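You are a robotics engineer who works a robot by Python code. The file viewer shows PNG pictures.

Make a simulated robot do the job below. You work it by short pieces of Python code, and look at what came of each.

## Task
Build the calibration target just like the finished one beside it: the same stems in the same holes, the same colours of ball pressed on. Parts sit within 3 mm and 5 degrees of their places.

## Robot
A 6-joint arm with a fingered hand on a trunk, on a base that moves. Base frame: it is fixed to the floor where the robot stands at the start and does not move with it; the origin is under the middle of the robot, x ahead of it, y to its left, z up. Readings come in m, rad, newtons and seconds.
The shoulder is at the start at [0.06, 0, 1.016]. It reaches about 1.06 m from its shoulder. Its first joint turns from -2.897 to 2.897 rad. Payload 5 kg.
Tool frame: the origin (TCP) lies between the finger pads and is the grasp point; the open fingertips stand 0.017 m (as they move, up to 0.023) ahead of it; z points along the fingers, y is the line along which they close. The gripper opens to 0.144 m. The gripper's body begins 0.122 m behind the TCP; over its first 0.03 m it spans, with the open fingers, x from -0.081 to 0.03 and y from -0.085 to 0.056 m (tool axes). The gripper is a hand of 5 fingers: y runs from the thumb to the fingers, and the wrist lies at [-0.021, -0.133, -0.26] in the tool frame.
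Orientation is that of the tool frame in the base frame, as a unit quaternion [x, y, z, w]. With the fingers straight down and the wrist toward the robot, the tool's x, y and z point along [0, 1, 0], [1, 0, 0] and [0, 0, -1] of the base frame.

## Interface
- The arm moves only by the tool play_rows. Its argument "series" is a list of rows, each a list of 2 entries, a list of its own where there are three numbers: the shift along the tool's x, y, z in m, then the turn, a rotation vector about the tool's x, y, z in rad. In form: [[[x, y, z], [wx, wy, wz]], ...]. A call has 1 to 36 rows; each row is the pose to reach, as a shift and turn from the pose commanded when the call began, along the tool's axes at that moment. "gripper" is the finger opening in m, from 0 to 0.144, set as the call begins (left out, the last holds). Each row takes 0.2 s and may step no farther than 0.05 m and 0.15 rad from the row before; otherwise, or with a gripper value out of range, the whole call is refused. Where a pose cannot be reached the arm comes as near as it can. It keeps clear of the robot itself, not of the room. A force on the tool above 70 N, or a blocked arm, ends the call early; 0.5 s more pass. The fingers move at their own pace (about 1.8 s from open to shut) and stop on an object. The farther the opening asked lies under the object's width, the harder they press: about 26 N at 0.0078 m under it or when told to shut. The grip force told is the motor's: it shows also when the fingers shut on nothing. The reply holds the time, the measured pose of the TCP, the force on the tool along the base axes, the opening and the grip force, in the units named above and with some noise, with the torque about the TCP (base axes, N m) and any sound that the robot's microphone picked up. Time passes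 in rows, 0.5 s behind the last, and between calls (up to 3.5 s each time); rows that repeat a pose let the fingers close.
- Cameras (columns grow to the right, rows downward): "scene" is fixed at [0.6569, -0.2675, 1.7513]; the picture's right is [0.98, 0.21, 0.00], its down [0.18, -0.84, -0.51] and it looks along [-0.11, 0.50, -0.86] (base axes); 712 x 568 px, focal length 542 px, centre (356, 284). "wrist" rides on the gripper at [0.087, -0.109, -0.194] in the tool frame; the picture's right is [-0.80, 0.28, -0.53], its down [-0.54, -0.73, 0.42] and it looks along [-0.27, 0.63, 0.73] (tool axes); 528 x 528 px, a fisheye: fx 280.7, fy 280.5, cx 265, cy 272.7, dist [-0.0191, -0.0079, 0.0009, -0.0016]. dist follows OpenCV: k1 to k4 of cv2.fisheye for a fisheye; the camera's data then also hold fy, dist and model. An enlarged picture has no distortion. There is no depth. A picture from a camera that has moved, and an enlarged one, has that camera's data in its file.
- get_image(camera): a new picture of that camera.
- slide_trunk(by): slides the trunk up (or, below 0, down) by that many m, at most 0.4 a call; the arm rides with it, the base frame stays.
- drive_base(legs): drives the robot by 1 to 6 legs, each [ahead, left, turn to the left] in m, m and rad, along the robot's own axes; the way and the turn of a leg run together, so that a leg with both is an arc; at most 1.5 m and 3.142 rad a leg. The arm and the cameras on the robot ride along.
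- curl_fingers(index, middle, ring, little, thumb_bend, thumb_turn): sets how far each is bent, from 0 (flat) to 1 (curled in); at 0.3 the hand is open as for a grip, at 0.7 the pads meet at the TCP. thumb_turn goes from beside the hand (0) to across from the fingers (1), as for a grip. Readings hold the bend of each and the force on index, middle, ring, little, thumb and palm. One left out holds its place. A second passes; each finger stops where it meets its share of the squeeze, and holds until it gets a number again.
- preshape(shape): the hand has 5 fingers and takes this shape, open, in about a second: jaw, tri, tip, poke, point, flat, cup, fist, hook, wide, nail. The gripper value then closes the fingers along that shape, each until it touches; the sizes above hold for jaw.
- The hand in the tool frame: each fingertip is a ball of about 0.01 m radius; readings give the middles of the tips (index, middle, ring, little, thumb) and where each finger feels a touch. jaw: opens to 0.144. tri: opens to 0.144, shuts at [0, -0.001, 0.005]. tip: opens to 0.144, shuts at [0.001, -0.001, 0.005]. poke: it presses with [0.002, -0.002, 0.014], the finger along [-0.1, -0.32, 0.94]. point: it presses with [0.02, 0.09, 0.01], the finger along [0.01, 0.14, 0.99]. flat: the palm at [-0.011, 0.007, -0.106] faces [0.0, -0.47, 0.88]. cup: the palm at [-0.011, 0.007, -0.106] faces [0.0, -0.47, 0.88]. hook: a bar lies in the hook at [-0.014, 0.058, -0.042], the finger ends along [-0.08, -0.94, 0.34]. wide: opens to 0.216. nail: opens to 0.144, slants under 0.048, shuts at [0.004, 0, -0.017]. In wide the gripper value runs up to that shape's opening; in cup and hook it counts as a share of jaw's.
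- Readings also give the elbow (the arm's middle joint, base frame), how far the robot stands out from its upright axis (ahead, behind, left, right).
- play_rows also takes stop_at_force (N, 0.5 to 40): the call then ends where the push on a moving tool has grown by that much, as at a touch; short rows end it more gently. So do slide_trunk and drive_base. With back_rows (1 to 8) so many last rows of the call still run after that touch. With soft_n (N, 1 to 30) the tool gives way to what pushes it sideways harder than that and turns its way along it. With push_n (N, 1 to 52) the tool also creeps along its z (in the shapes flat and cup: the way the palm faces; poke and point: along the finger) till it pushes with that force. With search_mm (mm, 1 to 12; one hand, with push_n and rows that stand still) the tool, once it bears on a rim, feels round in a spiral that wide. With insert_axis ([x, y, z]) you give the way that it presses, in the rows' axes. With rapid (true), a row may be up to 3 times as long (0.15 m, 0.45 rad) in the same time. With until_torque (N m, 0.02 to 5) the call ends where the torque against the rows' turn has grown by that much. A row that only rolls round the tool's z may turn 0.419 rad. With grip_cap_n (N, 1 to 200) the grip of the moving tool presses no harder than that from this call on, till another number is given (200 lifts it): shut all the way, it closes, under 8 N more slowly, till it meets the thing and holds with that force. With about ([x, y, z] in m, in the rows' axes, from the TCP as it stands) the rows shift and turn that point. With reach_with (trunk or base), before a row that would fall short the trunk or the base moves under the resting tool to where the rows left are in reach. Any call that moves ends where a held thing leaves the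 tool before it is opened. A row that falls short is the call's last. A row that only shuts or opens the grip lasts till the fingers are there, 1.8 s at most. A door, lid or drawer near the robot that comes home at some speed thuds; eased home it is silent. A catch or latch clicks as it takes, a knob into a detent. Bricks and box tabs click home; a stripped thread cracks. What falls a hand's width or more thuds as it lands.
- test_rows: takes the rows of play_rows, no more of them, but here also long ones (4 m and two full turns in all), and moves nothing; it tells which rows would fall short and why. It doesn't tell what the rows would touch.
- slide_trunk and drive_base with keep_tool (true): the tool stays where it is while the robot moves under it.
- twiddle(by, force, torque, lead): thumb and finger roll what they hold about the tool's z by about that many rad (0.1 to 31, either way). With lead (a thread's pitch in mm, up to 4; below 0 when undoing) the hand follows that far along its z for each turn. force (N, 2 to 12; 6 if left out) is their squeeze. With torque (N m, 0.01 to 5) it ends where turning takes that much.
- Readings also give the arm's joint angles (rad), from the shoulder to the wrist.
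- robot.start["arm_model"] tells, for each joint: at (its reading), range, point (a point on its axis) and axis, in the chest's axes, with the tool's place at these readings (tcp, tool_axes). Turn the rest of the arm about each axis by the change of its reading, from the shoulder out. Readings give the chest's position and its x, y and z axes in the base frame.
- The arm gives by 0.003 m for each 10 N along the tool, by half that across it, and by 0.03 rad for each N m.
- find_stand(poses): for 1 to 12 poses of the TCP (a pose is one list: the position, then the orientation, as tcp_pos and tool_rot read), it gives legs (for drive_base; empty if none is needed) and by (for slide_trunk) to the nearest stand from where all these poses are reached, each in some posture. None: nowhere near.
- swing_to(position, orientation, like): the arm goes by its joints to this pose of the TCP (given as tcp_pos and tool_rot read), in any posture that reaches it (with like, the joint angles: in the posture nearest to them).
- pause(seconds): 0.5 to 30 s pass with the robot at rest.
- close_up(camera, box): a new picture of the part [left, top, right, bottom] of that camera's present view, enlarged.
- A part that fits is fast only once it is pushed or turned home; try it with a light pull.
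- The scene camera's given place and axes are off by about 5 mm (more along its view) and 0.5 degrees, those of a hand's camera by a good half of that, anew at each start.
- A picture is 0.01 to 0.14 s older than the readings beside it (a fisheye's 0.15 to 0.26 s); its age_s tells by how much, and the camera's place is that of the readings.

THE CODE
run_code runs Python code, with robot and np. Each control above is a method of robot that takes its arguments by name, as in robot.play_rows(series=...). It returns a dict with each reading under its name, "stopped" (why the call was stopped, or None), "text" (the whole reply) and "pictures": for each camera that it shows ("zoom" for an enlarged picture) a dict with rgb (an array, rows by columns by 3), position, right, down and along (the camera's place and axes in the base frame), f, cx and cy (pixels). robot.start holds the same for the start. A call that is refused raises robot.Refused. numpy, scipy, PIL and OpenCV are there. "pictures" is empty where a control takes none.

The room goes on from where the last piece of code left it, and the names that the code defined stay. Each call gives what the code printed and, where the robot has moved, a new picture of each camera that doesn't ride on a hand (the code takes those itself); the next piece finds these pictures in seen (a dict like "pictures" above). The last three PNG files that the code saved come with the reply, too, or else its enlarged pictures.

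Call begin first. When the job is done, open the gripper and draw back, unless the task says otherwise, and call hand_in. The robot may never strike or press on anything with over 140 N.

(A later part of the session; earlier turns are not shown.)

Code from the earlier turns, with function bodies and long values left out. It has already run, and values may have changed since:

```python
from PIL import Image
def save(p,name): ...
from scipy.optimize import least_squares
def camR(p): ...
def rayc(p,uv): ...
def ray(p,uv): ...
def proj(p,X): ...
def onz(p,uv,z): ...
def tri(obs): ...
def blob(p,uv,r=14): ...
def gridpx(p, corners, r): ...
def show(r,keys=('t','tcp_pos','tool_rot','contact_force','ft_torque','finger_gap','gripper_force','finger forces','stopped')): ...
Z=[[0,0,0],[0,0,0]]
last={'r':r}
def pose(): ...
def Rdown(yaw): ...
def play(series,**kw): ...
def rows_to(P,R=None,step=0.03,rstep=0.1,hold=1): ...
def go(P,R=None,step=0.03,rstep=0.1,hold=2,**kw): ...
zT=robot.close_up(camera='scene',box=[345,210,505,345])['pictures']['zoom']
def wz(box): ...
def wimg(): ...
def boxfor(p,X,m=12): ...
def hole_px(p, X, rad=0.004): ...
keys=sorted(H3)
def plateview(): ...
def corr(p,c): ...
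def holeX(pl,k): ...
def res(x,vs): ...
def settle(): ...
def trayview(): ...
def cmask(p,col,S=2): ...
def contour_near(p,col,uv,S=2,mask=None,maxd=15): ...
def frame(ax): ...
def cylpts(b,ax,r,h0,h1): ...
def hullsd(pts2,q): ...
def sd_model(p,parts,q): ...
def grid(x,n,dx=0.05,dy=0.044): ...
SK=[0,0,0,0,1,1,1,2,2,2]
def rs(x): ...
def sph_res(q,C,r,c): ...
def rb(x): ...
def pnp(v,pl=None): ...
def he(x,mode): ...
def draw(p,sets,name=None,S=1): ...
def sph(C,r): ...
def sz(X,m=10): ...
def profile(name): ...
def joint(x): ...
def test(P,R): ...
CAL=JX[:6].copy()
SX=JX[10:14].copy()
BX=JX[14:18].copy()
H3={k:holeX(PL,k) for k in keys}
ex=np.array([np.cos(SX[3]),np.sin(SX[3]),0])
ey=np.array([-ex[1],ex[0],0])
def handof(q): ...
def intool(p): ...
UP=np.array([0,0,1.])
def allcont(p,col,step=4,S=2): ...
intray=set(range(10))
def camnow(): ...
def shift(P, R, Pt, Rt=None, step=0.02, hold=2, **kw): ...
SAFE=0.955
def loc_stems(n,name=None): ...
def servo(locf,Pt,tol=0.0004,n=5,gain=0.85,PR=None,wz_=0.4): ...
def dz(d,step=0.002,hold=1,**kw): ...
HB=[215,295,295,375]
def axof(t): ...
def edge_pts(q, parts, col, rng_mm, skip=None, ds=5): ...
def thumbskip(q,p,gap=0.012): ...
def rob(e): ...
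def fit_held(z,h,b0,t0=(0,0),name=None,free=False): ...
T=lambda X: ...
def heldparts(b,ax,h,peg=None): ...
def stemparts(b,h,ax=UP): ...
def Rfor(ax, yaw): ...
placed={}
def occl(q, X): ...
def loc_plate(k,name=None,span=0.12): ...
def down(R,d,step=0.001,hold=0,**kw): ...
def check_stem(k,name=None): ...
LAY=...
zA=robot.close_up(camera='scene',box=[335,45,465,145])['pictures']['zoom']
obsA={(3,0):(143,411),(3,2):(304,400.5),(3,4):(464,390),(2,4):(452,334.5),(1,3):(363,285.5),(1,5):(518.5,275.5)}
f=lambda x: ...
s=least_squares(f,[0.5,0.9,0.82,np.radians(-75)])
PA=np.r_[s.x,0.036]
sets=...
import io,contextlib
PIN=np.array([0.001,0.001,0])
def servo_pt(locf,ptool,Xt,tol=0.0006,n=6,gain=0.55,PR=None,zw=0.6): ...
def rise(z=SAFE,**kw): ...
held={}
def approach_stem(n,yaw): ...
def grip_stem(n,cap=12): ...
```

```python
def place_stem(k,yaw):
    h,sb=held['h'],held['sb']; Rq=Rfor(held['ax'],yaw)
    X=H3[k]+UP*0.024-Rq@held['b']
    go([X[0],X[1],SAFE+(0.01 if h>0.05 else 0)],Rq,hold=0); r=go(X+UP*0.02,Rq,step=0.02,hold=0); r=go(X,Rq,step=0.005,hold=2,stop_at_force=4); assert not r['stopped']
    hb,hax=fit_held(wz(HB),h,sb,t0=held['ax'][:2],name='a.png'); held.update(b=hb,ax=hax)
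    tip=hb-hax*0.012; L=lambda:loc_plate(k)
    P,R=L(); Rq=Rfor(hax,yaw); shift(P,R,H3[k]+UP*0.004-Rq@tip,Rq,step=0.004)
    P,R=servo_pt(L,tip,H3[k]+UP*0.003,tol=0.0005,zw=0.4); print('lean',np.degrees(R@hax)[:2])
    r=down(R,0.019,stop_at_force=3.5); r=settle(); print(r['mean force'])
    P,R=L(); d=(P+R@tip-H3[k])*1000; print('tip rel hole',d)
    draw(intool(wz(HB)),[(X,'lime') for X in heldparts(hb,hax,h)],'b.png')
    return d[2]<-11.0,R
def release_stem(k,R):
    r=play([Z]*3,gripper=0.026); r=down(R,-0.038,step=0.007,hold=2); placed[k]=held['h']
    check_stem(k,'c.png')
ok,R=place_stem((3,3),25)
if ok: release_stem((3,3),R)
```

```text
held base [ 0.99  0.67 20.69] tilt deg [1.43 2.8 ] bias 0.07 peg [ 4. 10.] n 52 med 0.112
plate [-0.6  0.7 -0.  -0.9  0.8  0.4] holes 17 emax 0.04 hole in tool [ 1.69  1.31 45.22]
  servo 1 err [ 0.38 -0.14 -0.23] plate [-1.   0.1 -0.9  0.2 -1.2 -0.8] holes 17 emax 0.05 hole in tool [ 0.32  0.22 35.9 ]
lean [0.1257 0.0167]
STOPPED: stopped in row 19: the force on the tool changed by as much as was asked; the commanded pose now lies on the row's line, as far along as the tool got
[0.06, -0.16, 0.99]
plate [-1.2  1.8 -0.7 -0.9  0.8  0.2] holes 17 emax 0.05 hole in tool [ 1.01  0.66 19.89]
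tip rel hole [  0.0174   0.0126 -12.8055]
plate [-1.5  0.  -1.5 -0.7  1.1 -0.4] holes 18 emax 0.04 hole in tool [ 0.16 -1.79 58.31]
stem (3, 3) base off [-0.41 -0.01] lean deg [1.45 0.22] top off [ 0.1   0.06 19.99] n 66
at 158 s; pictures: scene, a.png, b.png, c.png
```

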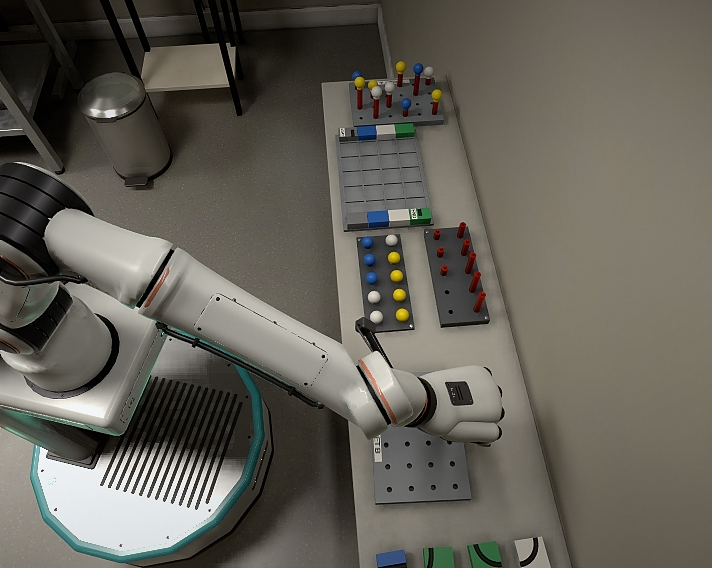

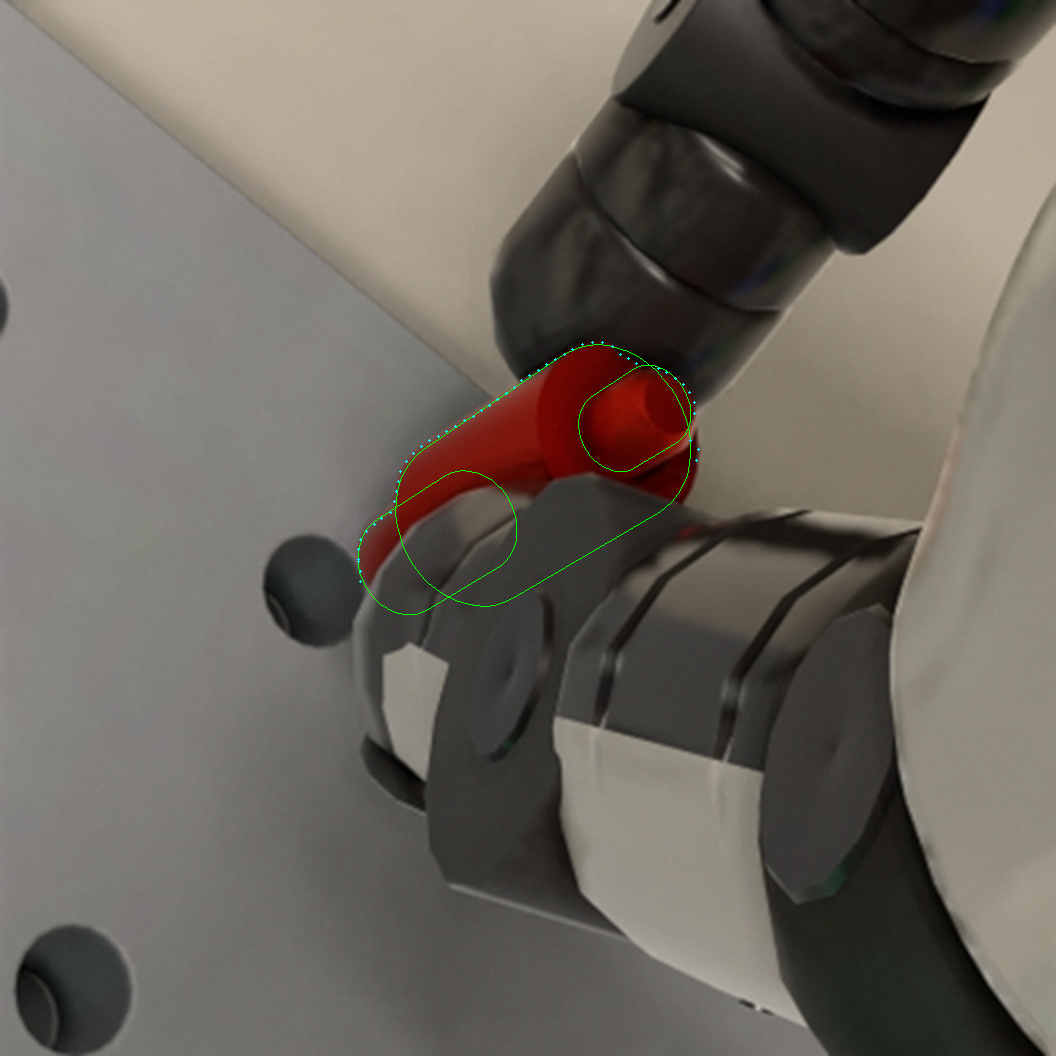

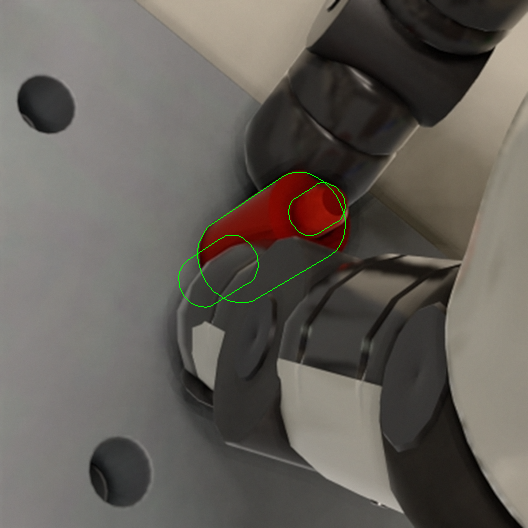

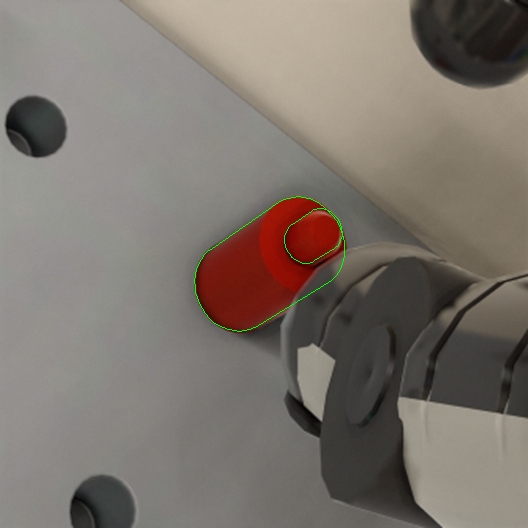

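```python
def do_stem(n,k,pyaw,yaw):
    approach_stem(n,pyaw); grip_stem(n)
    assert np.degrees(np.hypot(*held['ax'][:2]))<7
    ok,R=place_stem(k,yaw)
    if ok: release_stem(k,R)
    else: print('NOT IN')
    return ok
do_stem(2,(0,0),-40,25)
```

```text
loc [-0.4  1.5 -1.1  0.9  1.  -1. ] n 488 563 1 stem base in tool [ 1.01  2.35 85.14]
  servo 1 err [ 0.59  0.67 -0.45] loc [-1.1  2.  -1.4 -0.4  0.6 -0.2] n 475 578 0 stem base in tool [ 1.88  1.21 47.45]
  servo 1 err [-0.   -0.21 -0.96] loc [-1.6  1.4 -1.   1.   0.6 -0.5] n 433 618 1 stem base in tool [ 0.91  1.23 20.26]
grip 0.0073 [11.9, 0.0, 0.0, 0.0, 11.6, 0.0] [0.3, -0.29, -0.05] [[0.0018, 0.0056, 0.0053], None, None, None, [0.0005, -0.0061, 0.0034]]
Traceback (most recent call last):
  File "code38", line 9, in <module>
    do_stem(2,(0,0),-40,25)
    ~~~~~~~^^^^^^^^^^^^^^^^
  File "code38", line 3, in do_stem
    approach_stem(n,pyaw); grip_stem(n)
                           ~~~~~~~~~^^^
  File "code35", line 29, in grip_stem
    assert 0.009<r['finger_gap']<0.014
           ^^^^^^^^^^^^^^^^^^^^^^^^^^^
AssertionError
at 172 s; pictures: scene, 300_zoom.png, 303_zoom.png, 306_zoom.png
```

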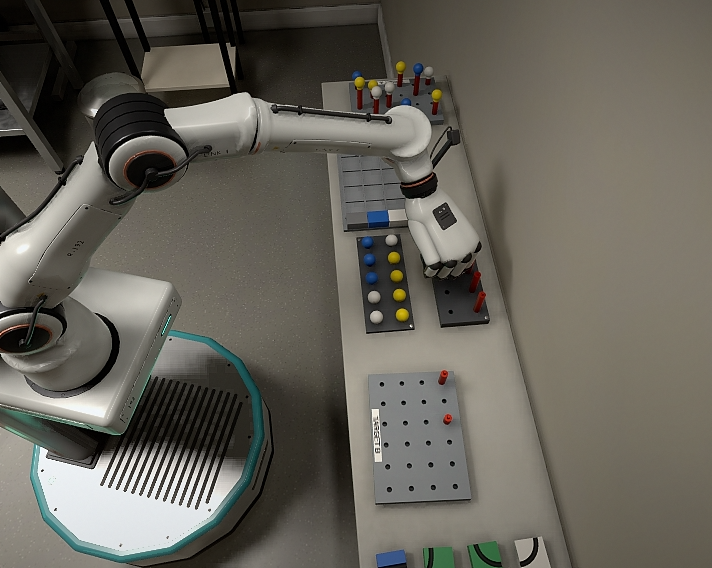

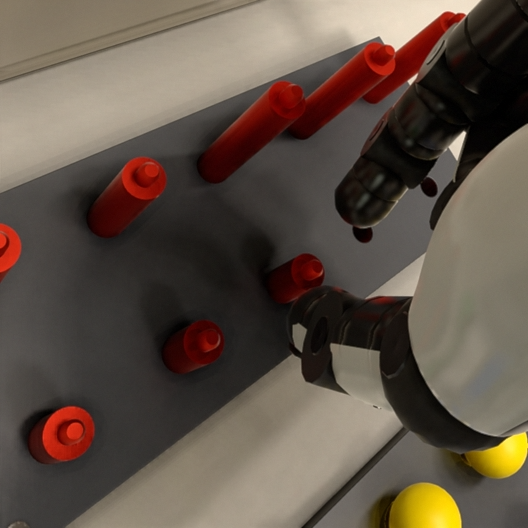

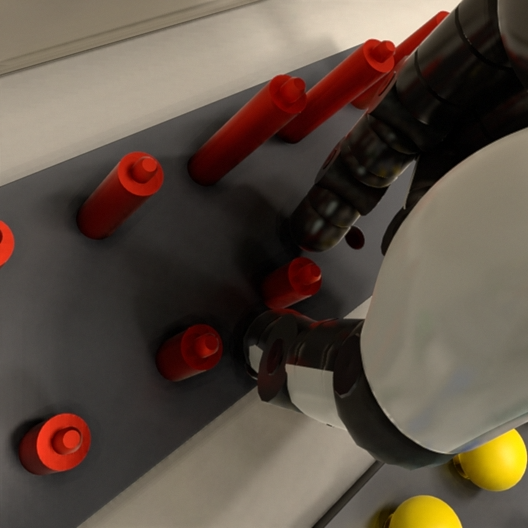

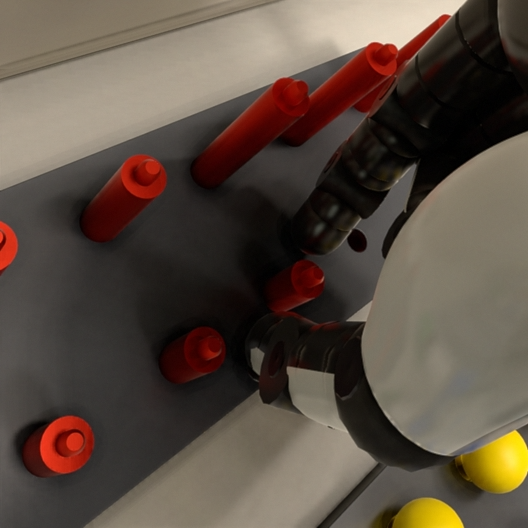

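```python
r=settle(); print(r['text']); Image.fromarray(wz(HB)['rgb']).resize((1056,1056)).save('a.png')
```

```text
t: 172.8
tcp_pos: [0.6993, 0.3297, 0.8378]
tool_rot: [0.906, 0.423, -0.002, -0.003]
contact_force: [0.7, -0.4, 0.5]
mean force: [0.03, -0.08, -0.54]
ft_torque: [-0.04, -0.04, 0.0]
finger_gap: 0.0073
gripper_force: 12.4
shape: tip
bend: [0.67, 1.0, 1.0, 1.0, 0.68, 1.0]
finger forces: [12.0, 0.0, 0.1, 0.0, 11.6, 0.0]
fingertips: [[0.0023, 0.0129, 0.0065], [-0.0116, -0.0033, -0.0839], [-0.0349, -0.0057, -0.0936], [-0.0522, -0.0081, -0.1006], [0.0005, -0.0148, 0.0042]]
touch: [[0.0018, 0.0058, 0.0057], -, -, -, [0.0012, -0.0055, 0.0044]]
joint angles: [-0.648, 0.756, 0.0, 1.272, -1.073, 1.267, 1.337]
elbow: [0.2741, 0.1651, 1.2497]
trunk travel left (down, up): [-0.425, 0.165]
robot x, y, heading: [-0.0003, -0.002, 0.002]
stands out: [0.761, 0.319, 0.495, 0.319]
chest position: [0.0006, 0.001, 1.0164]
chest axes: [[1.0, 0.0, -0.0013], [0.0, 1.0, -0.0015], [0.0013, 0.0015, 1.0]]
at 173 s; pictures: scene, a.png
```

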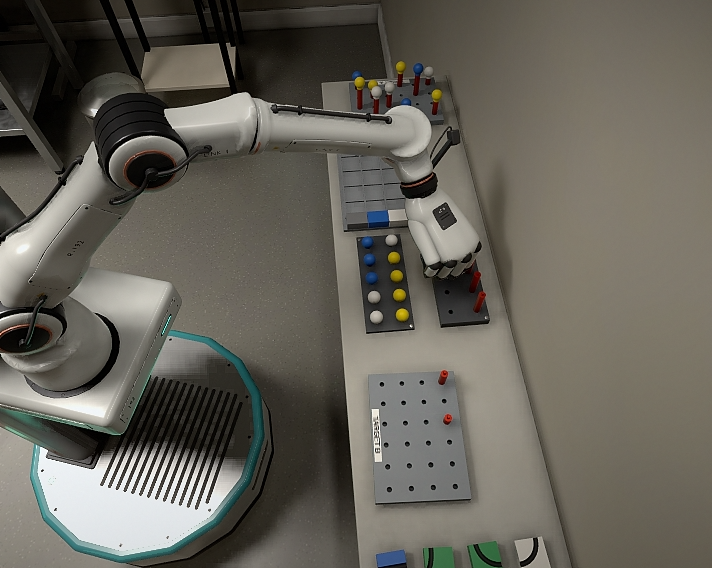

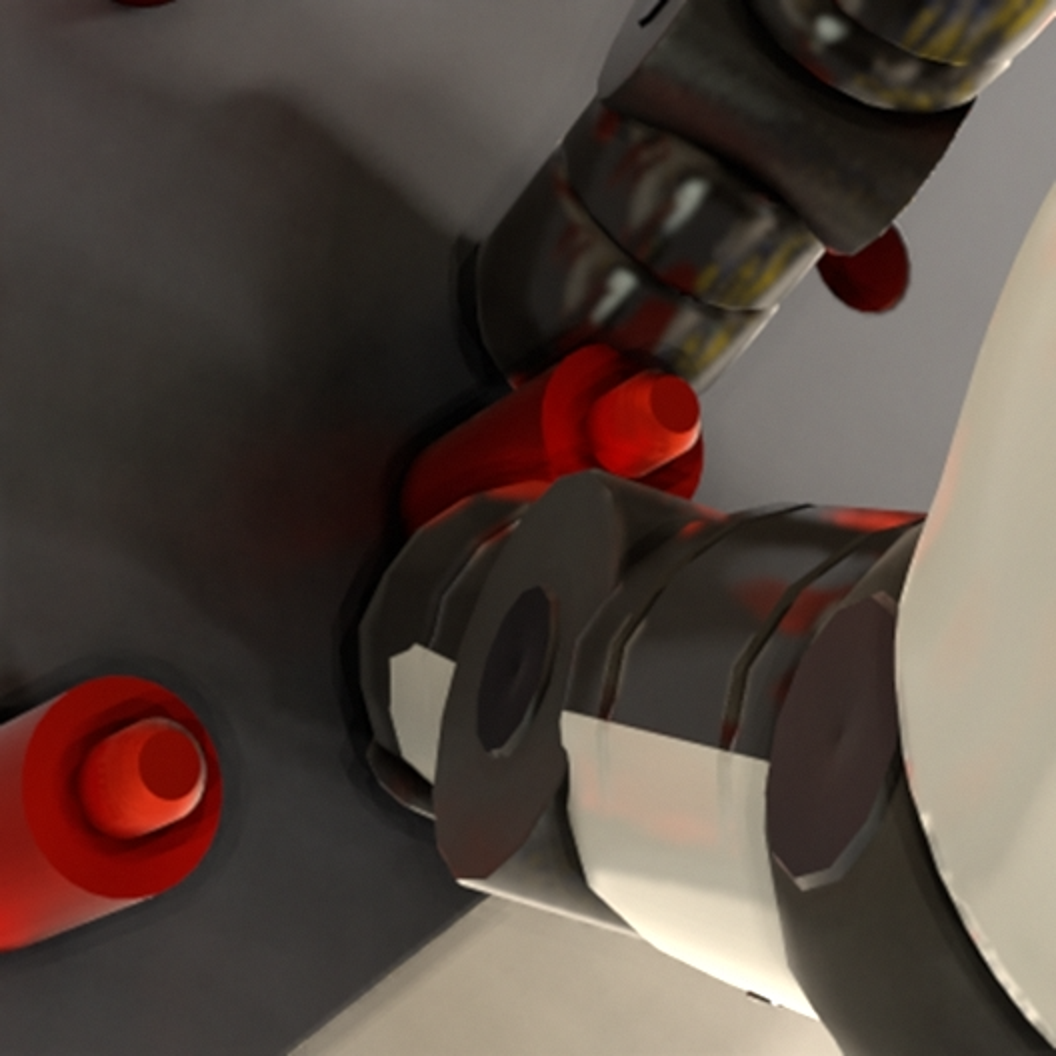

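```python
def lift_stem(n):
    h=0.02*(1+SK[n]); b=grid(SX,n)
    P,R=loc_stems(n); sb=R.T@(b-P)
    r=down(R,-0.016,step=0.002); r=down(R,-0.05,step=0.01); rise(); r=settle(); assert min(r['finger forces'][0],r['finger forces'][4])>5
    intray.discard(n); held.update(h=h,sb=sb)
    hb,hax=fit_held(wz(HB),h,sb,name='a.png'); held.update(b=hb,ax=hax)
def grip_stem(n,cap=12):
    r=play([Z]*8,gripper=0.0,grip_cap_n=cap); print('grip',r['finger_gap'],r['finger forces'],r['mean force'],r.get('touch'))
    assert 0.006<r['finger_gap']<0.014
    lift_stem(n)
lift_stem(2); assert np.degrees(np.hypot(*held['ax'][:2]))<7
ok,R=place_stem((0,0),25)
if ok: release_stem((0,0),R)
```

```text
loc [-1.7  1.3 -1.   0.4  0.  -0.2] n 434 596 0 stem base in tool [ 0.77  1.28 20.05]
held base [ 1.34  0.68 20.58] tilt deg [0.31 2.55] bias 0.07 peg [ 4. 10.] n 47 med 0.045
held base [ 1.    0.21 20.69] tilt deg [0.54 0.84] bias 0.04 peg [ 4. 10.] n 47 med 0.075
plate [-1.3  0.1 -0.3 -1.  -0.2 -0.3] holes 11 emax 0.01 hole in tool [ 0.53  1.01 44.36]
  servo 6 err [-0.52  0.31  0.15] plate [-1.3 -0.2 -0.4 -3.3  0.5  0.5] holes 11 emax 0.02 hole in tool [ 1.34 -0.35 35.54]
lean [ 0.2048 -0.2471]
STOPPED: stopped in row 18: the force on the tool changed by as much as was asked; the commanded pose now lies on the row's line, as far along as the tool got
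[0.19, 0.6, 1.27]
plate [-0.7  0.2 -1.2 -0.1 -0.4 -0.3] holes 11 emax 0.01 hole in tool [ 1.1   0.67 20.35]
tip rel hole [ -0.3993  -0.2281 -12.3406]
plate [ 0.4  0.4 -0.9  0.1  0.7  0.7] holes 12 emax 0.02 hole in tool [-0.03  1.15 57.78]
stem (0, 0) base off [-0.31 -0.38] lean deg [1.51 0.02] top off [ 0.22 -0.38 19.99] n 69
at 198 s; pictures: scene, a.png, b.png, c.png
```

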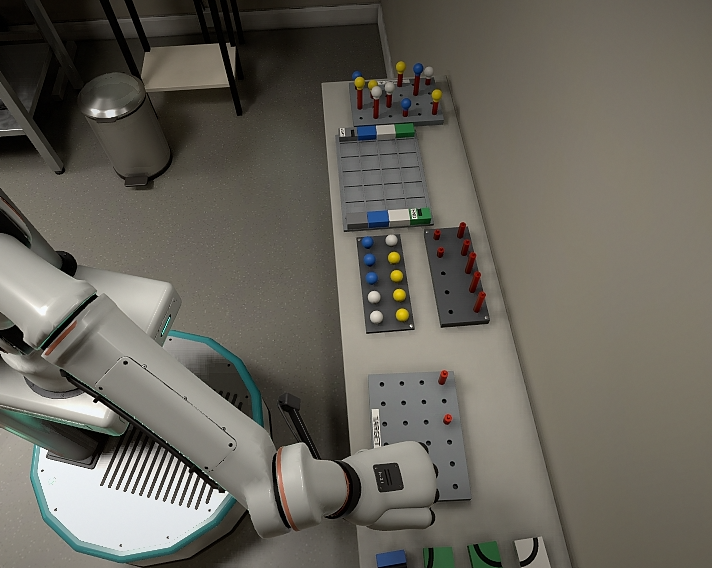

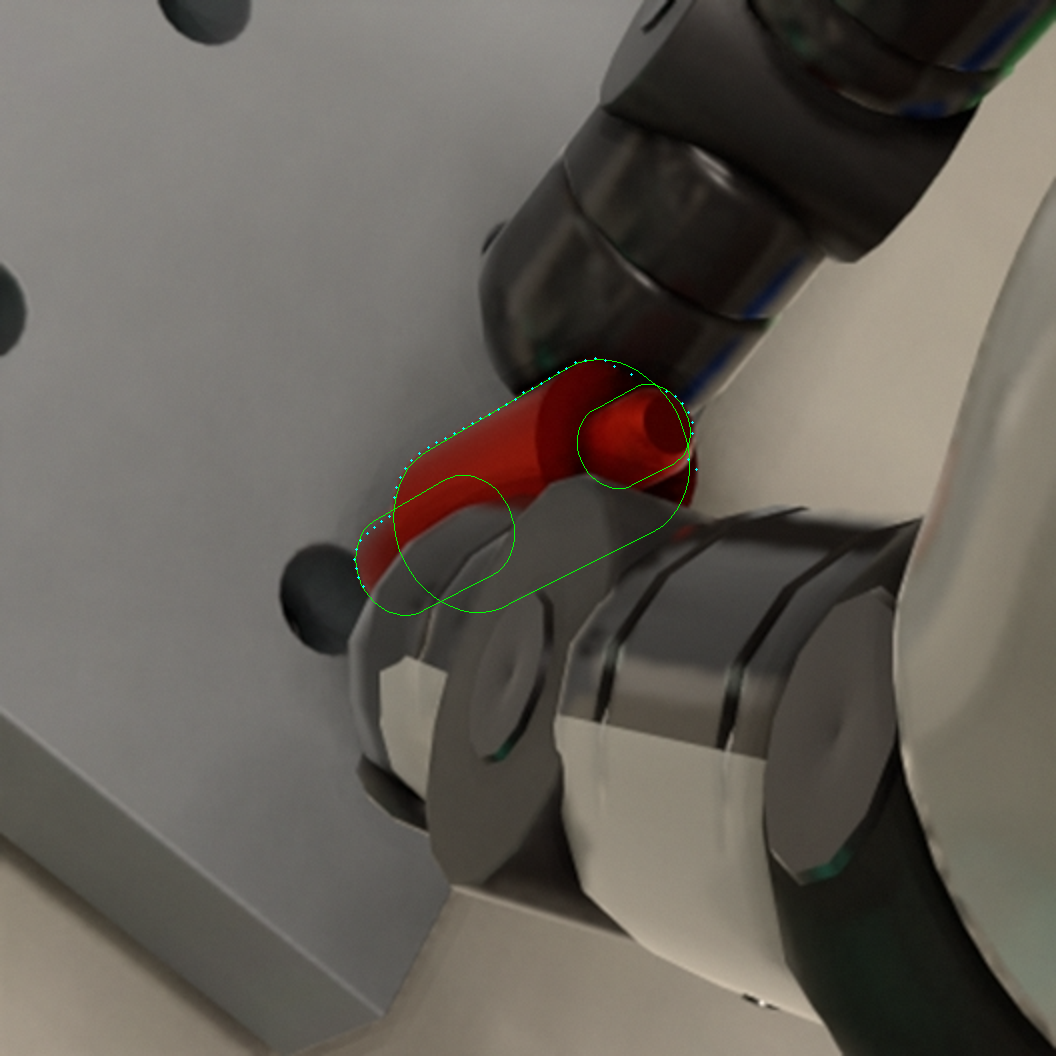

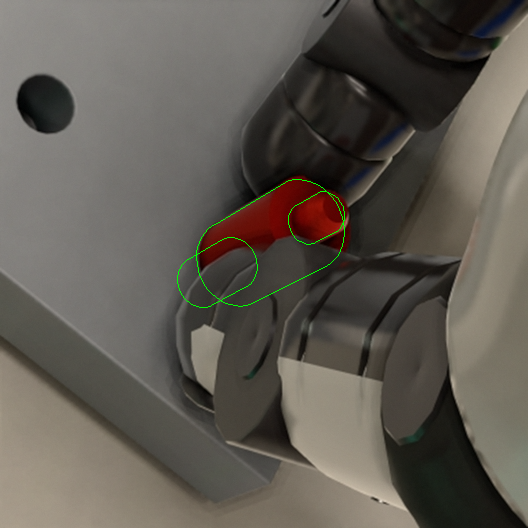

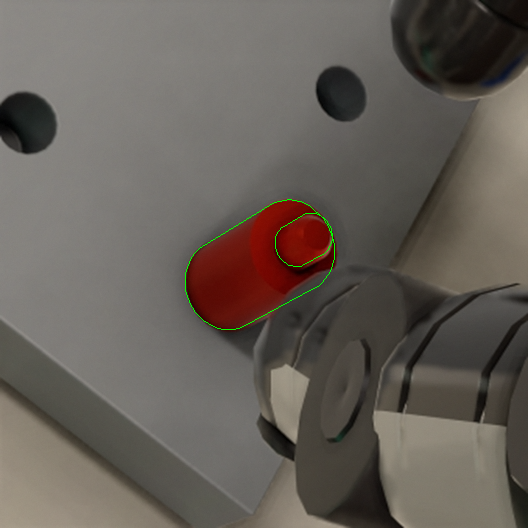

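```python
do_stem(1,(1,1),-40,22)
```

```text
loc [-1.4  1.9  0.1  0.3  0.6 -1. ] n 487 638 1 stem base in tool [ 1.04  0.71 84.26]
  servo 1 err [0.17 0.76 0.13] loc [-1.7  1.1 -1.4  0.  -0.1 -0.3] n 487 542 0 stem base in tool [ 1.47  0.75 46.87]
  servo 1 err [-0.48 -0.12 -0.89] loc [-1.4  1.   0.7  0.4  1.1  0.1] n 485 683 1 stem base in tool [ 0.54  0.75 20.19]
grip 0.006 [12.1, 0.0, 0.1, 0.1, 12.0, 0.0] [-0.03, 0.04, -0.11] [[0.0014, 0.0064, 0.0065], None, None, None, [-0.0005, -0.0071, 0.0039]]
Traceback (most recent call last):
  File "code41", line 1, in <module>
    do_stem(1,(1,1),-40,22)
    ~~~~~~~^^^^^^^^^^^^^^^^
  File "code38", line 3, in do_stem
    approach_stem(n,pyaw); grip_stem(n)
                           ~~~~~~~~~^^^
  File "code40", line 10, in grip_stem
    assert 0.006<r['finger_gap']<0.014
           ^^^^^^^^^^^^^^^^^^^^^^^^^^^
AssertionError
at 213 s; pictures: scene, 368_zoom.png, 371_zoom.png, 374_zoom.png
```

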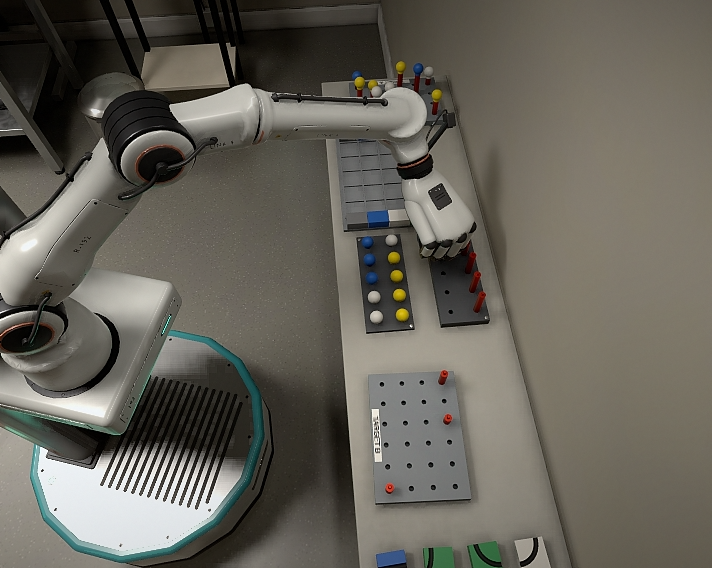

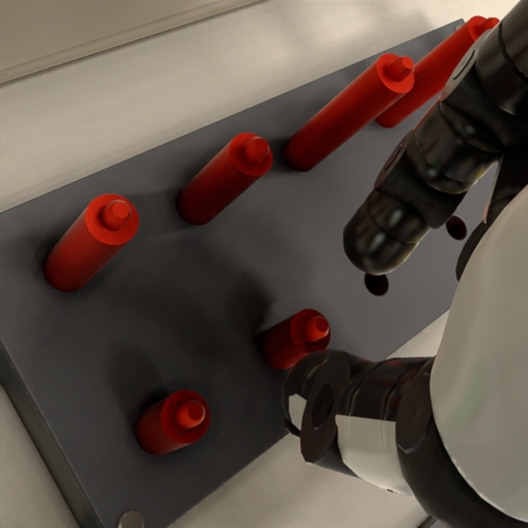

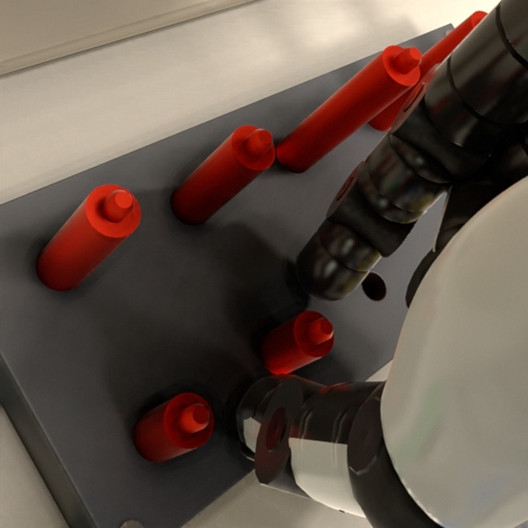

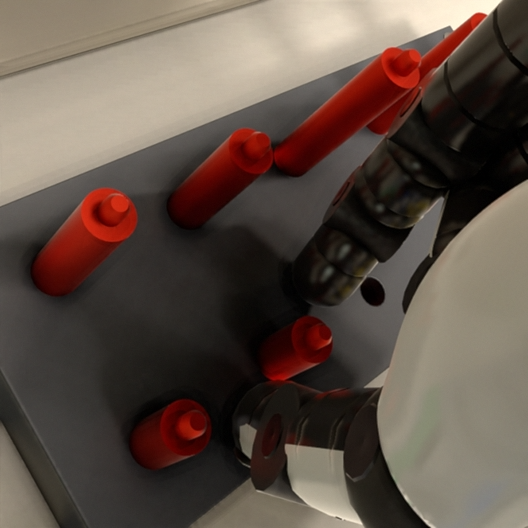

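```python
def grip_stem(n,cap=12):
    r=play([Z]*8,gripper=0.0,grip_cap_n=cap); t=r['touch']; print('grip',r['finger_gap'],r['finger forces'],r['mean force'],t)
    assert t[0] and t[4] and 0.009<t[0][1]-t[4][1]<0.016
    lift_stem(n)
lift_stem(1)
```

```text
loc [-1.3  1.   0.6 -0.1  0.4  0.3] n 476 586 0 stem base in tool [ 0.46  0.88 20.37]
held base [ 0.27  0.43 20.51] tilt deg [1.04 2.42] bias 0.07 peg [ 4. 10.] n 47 med 0.065
at 218 s; pictures: scene, a.png
```

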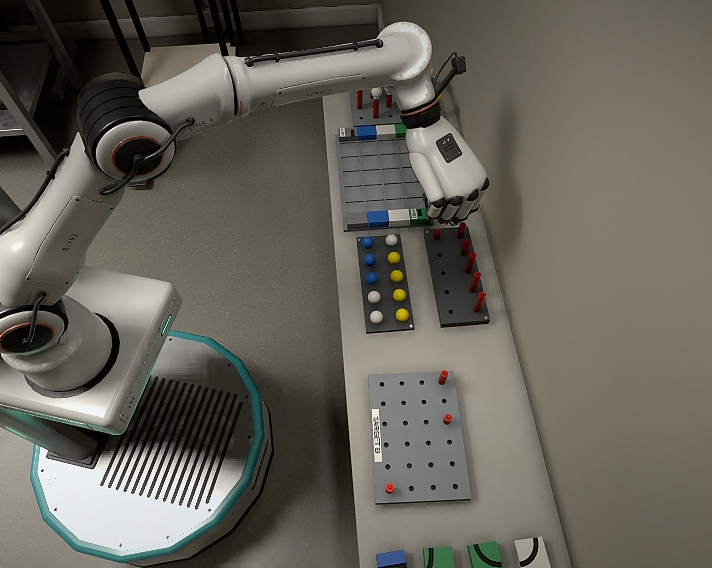

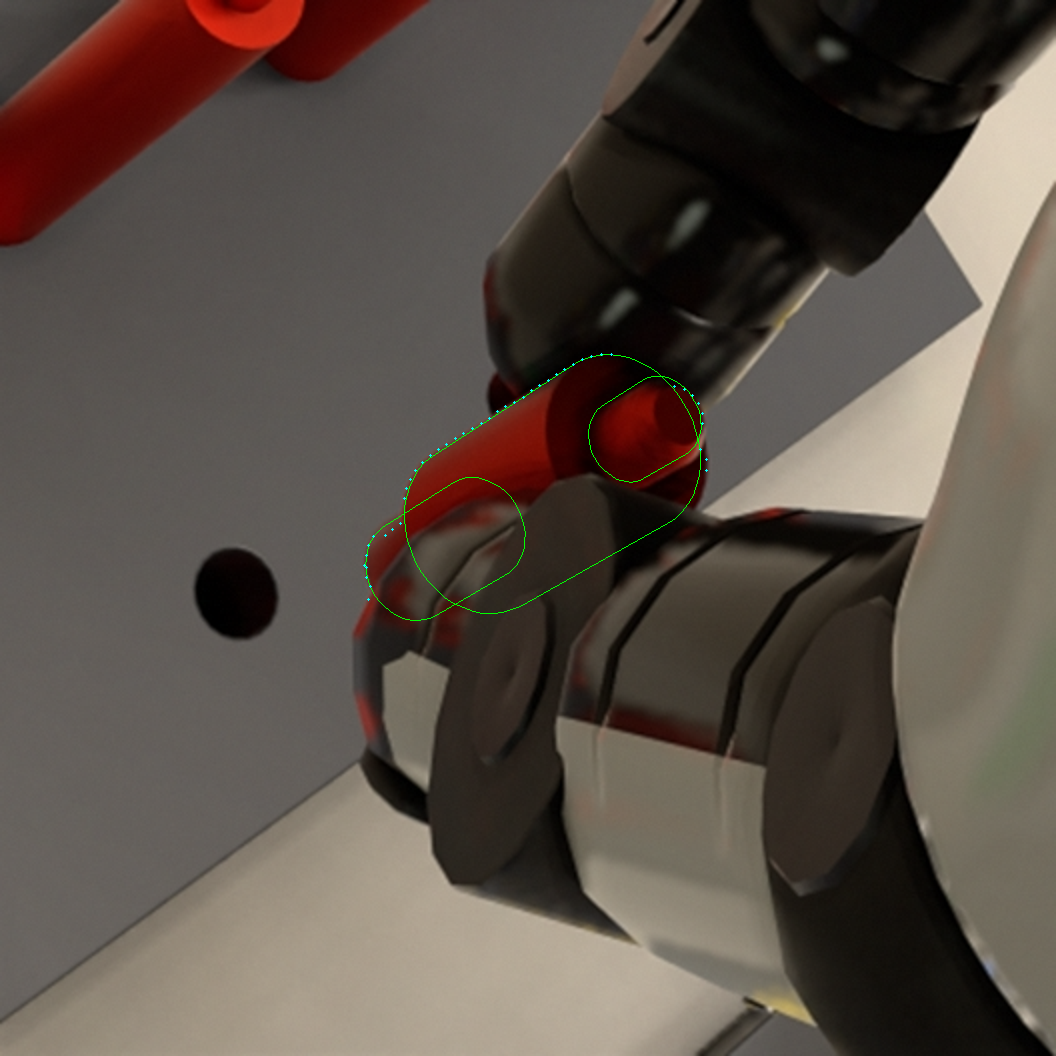

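```python
ok,R=place_stem((1,1),22)
if ok: release_stem((1,1),R)
```

```text
held base [ 0.6  -0.02 20.88] tilt deg [0.8  1.76] bias 0.05 peg [ 4. 10.] n 49 med 0.088
plate [-0.4 -0.1 -1.2 -0.6  0.8  0.4] holes 14 emax 0.02 hole in tool [ 0.45 -0.06 43.57]
  servo 0 err [ 0.38 -0.05 -0.58] plate [-0.4 -0.5 -0.4 -1.5 -1.7 -0.8] holes 13 emax 0.04 hole in tool [ 0.22 -0.15 36.45]
lean [0.0325 0.424 ]
STOPPED: stopped in row 19: the force on the tool changed by as much as was asked; the commanded pose now lies on the row's line, as far along as the tool got
[1.02, 0.35, 0.57]
plate [ 0.3 -0.8 -0.5  1.3 -0.5  1.4] holes 13 emax 0.04 hole in tool [ 0.91  0.18 19.88]
tip rel hole [ -0.0402  -0.4323 -13.0062]
plate [-0.4  0.1 -0.3 -1.8  0.1  0.7] holes 17 emax 0.05 hole in tool [ 0.58 -1.06 57.77]
stem (1, 1) base off [-0.38 -0.05] lean deg [ 1.78 -0.19] top off [ 0.24 -0.11 19.99] n 66
at 235 s; pictures: scene, a.png, b.png, c.png
```

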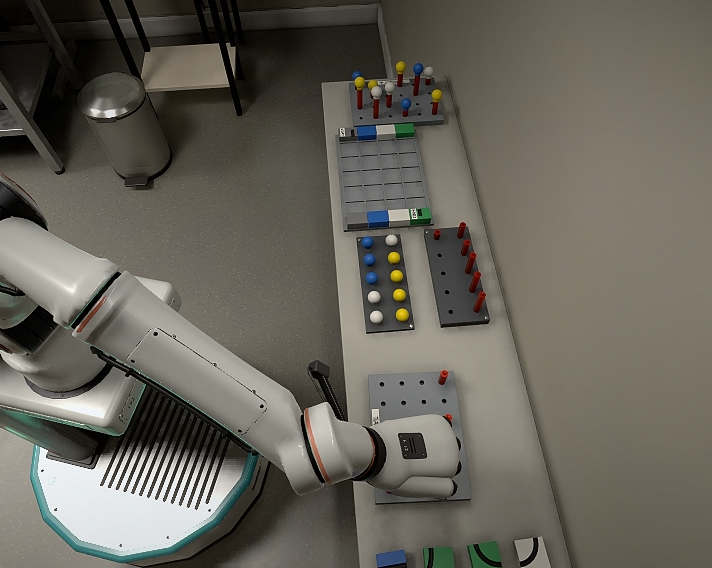

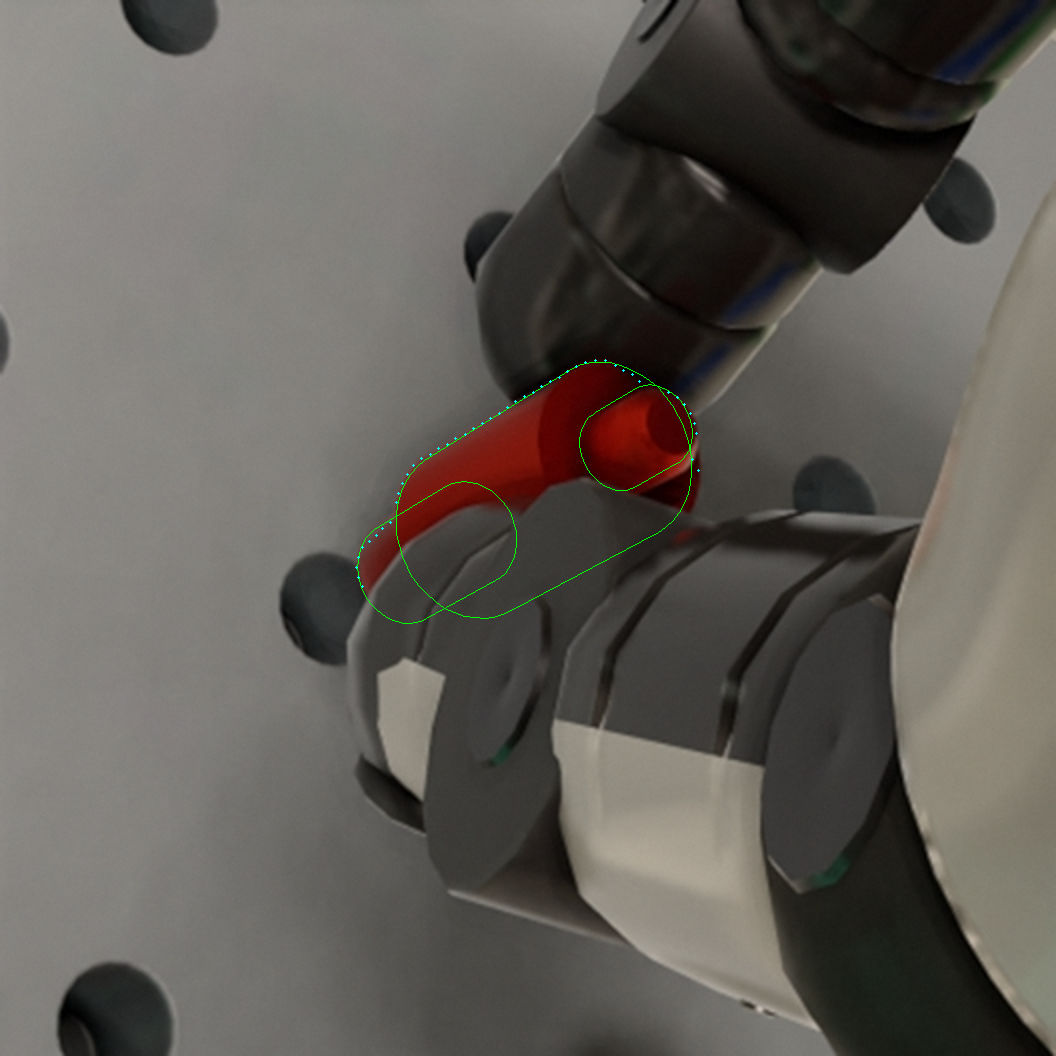

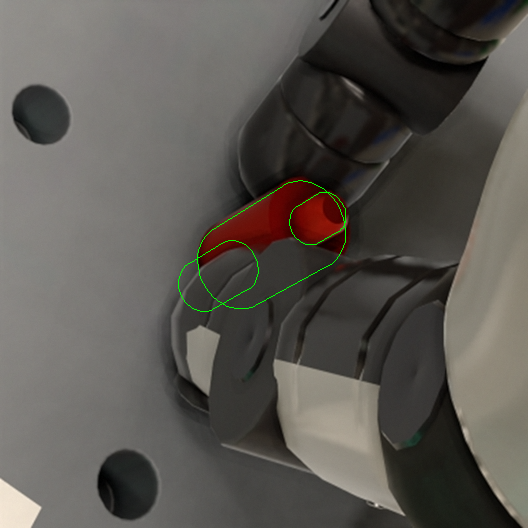

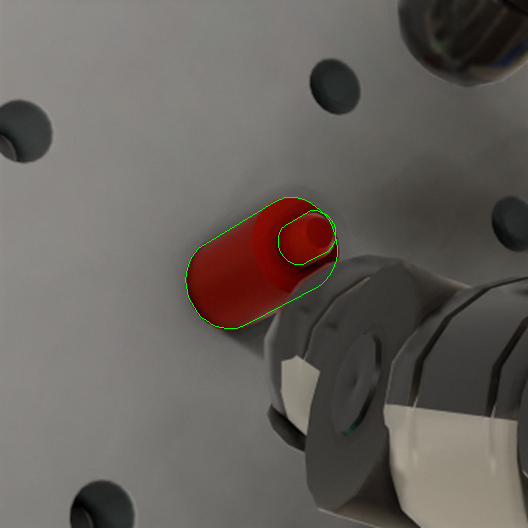

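```python
b=grid(SX,0); off=b-onz(zT,[[405,118]],0.82)[0]
for uv,z_ in(((393,61),0.807),((381,58),0.807),((381,30),0.825),((294,63),0.807)):
    d=onz(zT,[uv],z_)[0]+off-b; print(uv,(d@ex*1000).round(1),(d@ey*1000).round(1))
```

```text
(393, 61) 3.4 45.3
(381, 58) -2.5 47.8
(381, 30) -3.9 52.2
(294, 63) -47.7 49.1
at 235 s; pictures: none, as the robot has not moved
```

```python
do_stem(0,(0,5),-40,-35)
```

```text
loc [-1.5  1.8 -0.5  0.   0.4 -1. ] n 421 595 1 stem base in tool [ 2.14  1.99 85.85]
  servo 1 err [-0.04 -0.16 -1.  ] loc [-0.6  1.5 -1.   0.4  0.6 -1.4] n 432 545 1 stem base in tool [ 0.75  0.95 48.  ]
  servo 1 err [-0.44 -0.06 -0.84] loc [-0.8  1.   0.1  0.3  0.1 -1.4] n 416 640 1 stem base in tool [ 0.66  0.66 20.14]
grip 0.0066 [13.4, 0.0, 0.0, 0.0, 11.0, 0.0] [0.92, -0.78, 0.07] [[0.0015, 0.0047, 0.0067], None, None, None, [0.0001, -0.008, 0.0042]]
loc [-0.7  1.8  1.  -0.4 -0.2 -0.5] n 375 550 0 stem base in tool [ 1.37  0.28 19.09]
held base [ 1.05 -0.85 19.52] tilt deg [1.49 1.43] bias 0.04 peg [ 4. 10.] n 46 med 0.038
held base [ 1.43 -0.69 19.6 ] tilt deg [1.66 0.87] bias 0.03 peg [ 4. 10.] n 42 med 0.072
plate [-1.1  0.9 -1.1 -0.1 -0.1 -2. ] holes 9 emax 0.11 hole in tool [ 0.98 -1.64 44.77]
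  servo 2 err [ 0.24  0.07 -0.14] plate [-1.1  0.9 -0.4  0.9  0.5  0.1] holes 7 emax 0.03 hole in tool [ 1.18 -0.75 34.74]
lean [ 0.1589 -0.2207]
STOPPED: stopped in row 19: the force on the tool changed by as much as was asked; the commanded pose now lies on the row's line, as far along as the tool got
[-0.06, -0.49, 0.85]
plate [-1.3  0.6  0.4  0.   1.8  0.9] holes 7 emax 0.03 hole in tool [ 1.94 -0.53 19.39]
tip rel hole [ -0.4443  -0.2848 -12.2249]
plate [-1.6  1.6  0.2 -0.9  1.2 -0.2] holes 9 emax 0.03 hole in tool [ 1.09  0.04 57.38]
stem (0, 5) base off [-0.42  0.11] lean deg [ 0.97 -1.55] top off [-0.08 -0.43 19.99] n 72
at 272 s; pictures: scene, a.png, b.png, c.png
```

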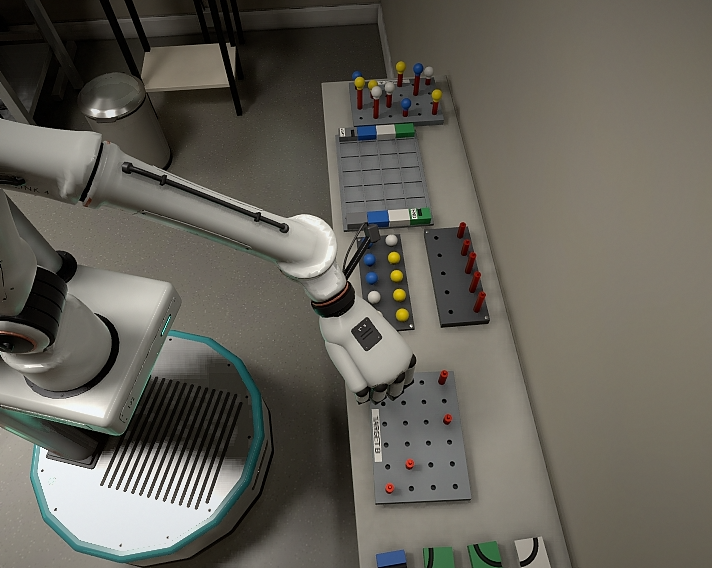

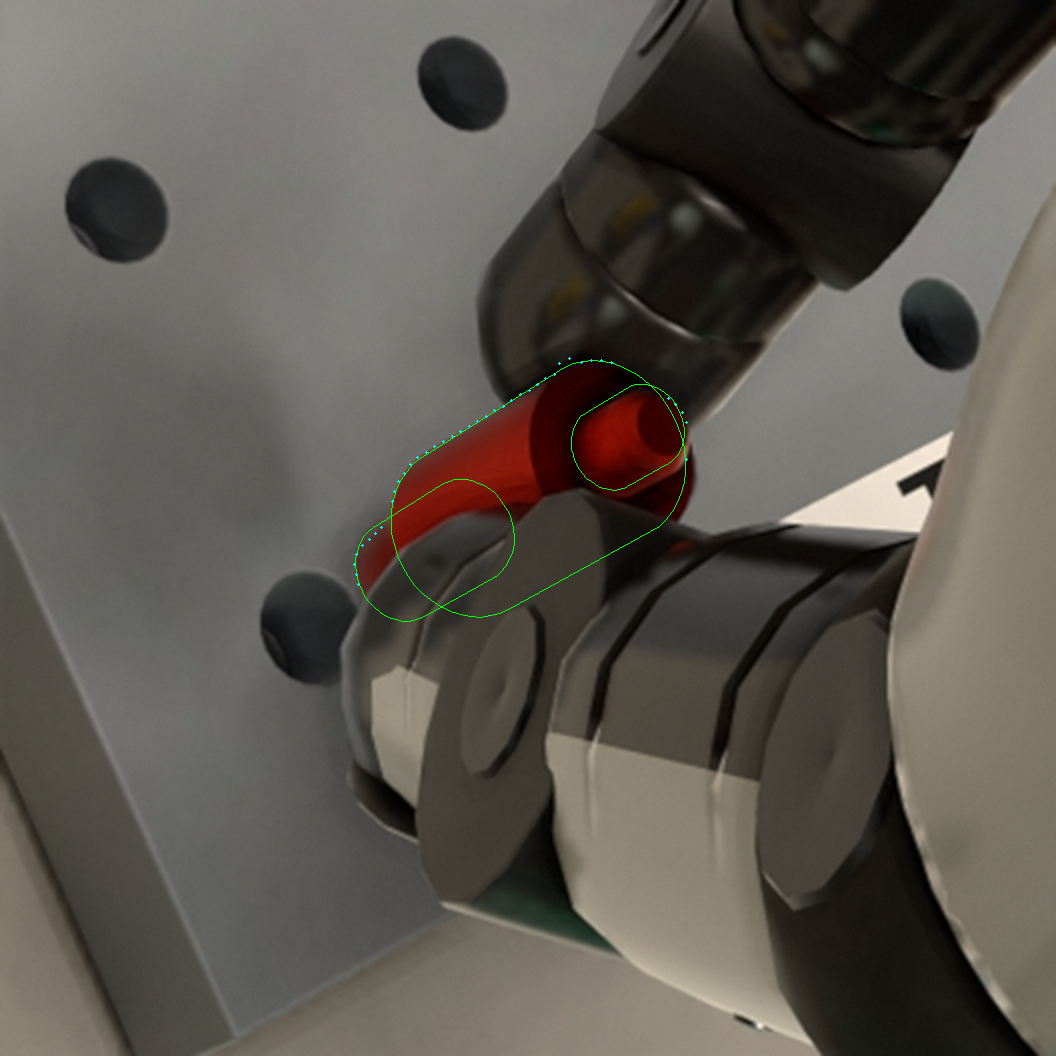

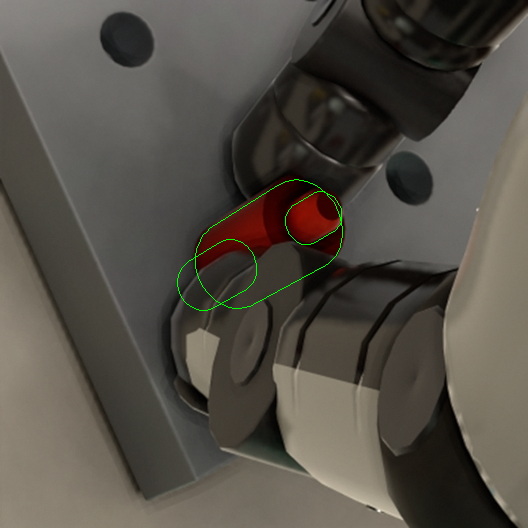

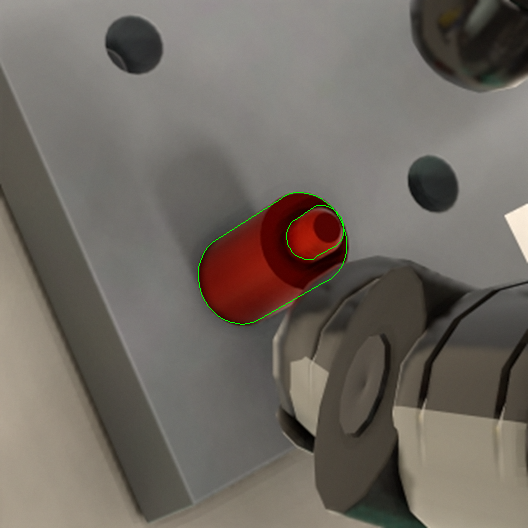

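```python
rise(); r=robot.preshape(shape='tip'); last['r']=r; r=play([Z]*3,gripper=0.038); print(r['fingertips'],r['finger_gap'])
inb=set(range(10)); n=4; C=grid(BX,n)
go([C[0]+0.0,C[1]-0.03,SAFE],Rdown(18)); go([C[0]-0.06,C[1]-0.05,0.875],Rdown(18),hold=3)
p=camnow(); z=wz(boxfor(p,np.array([grid(BX,m) for m in(3,4,8,9)]),22)); q=corr(z,CAL)
draw(q,[(sph(grid(BX,m),0.0125),'lime') for m in range(10)]+[(cylpts(grid(BX,m),UP,0.00675,-0.0165,-0.0164),'red') for m in range(10)],'a.png',2)
Image.fromarray(z['rgb']).resize((1056,1056),Image.BICUBIC).save('b.png'); qb=q
```

```text
[[-0.0003, 0.0293, 0.0049], [-0.0123, -0.0064, -0.0671], [-0.0358, -0.0097, -0.0783], [-0.0512, -0.011, -0.0877], [-0.0005, -0.0303, 0.0037]] 0.0399
at 281 s; pictures: scene, a.png, b.png
```

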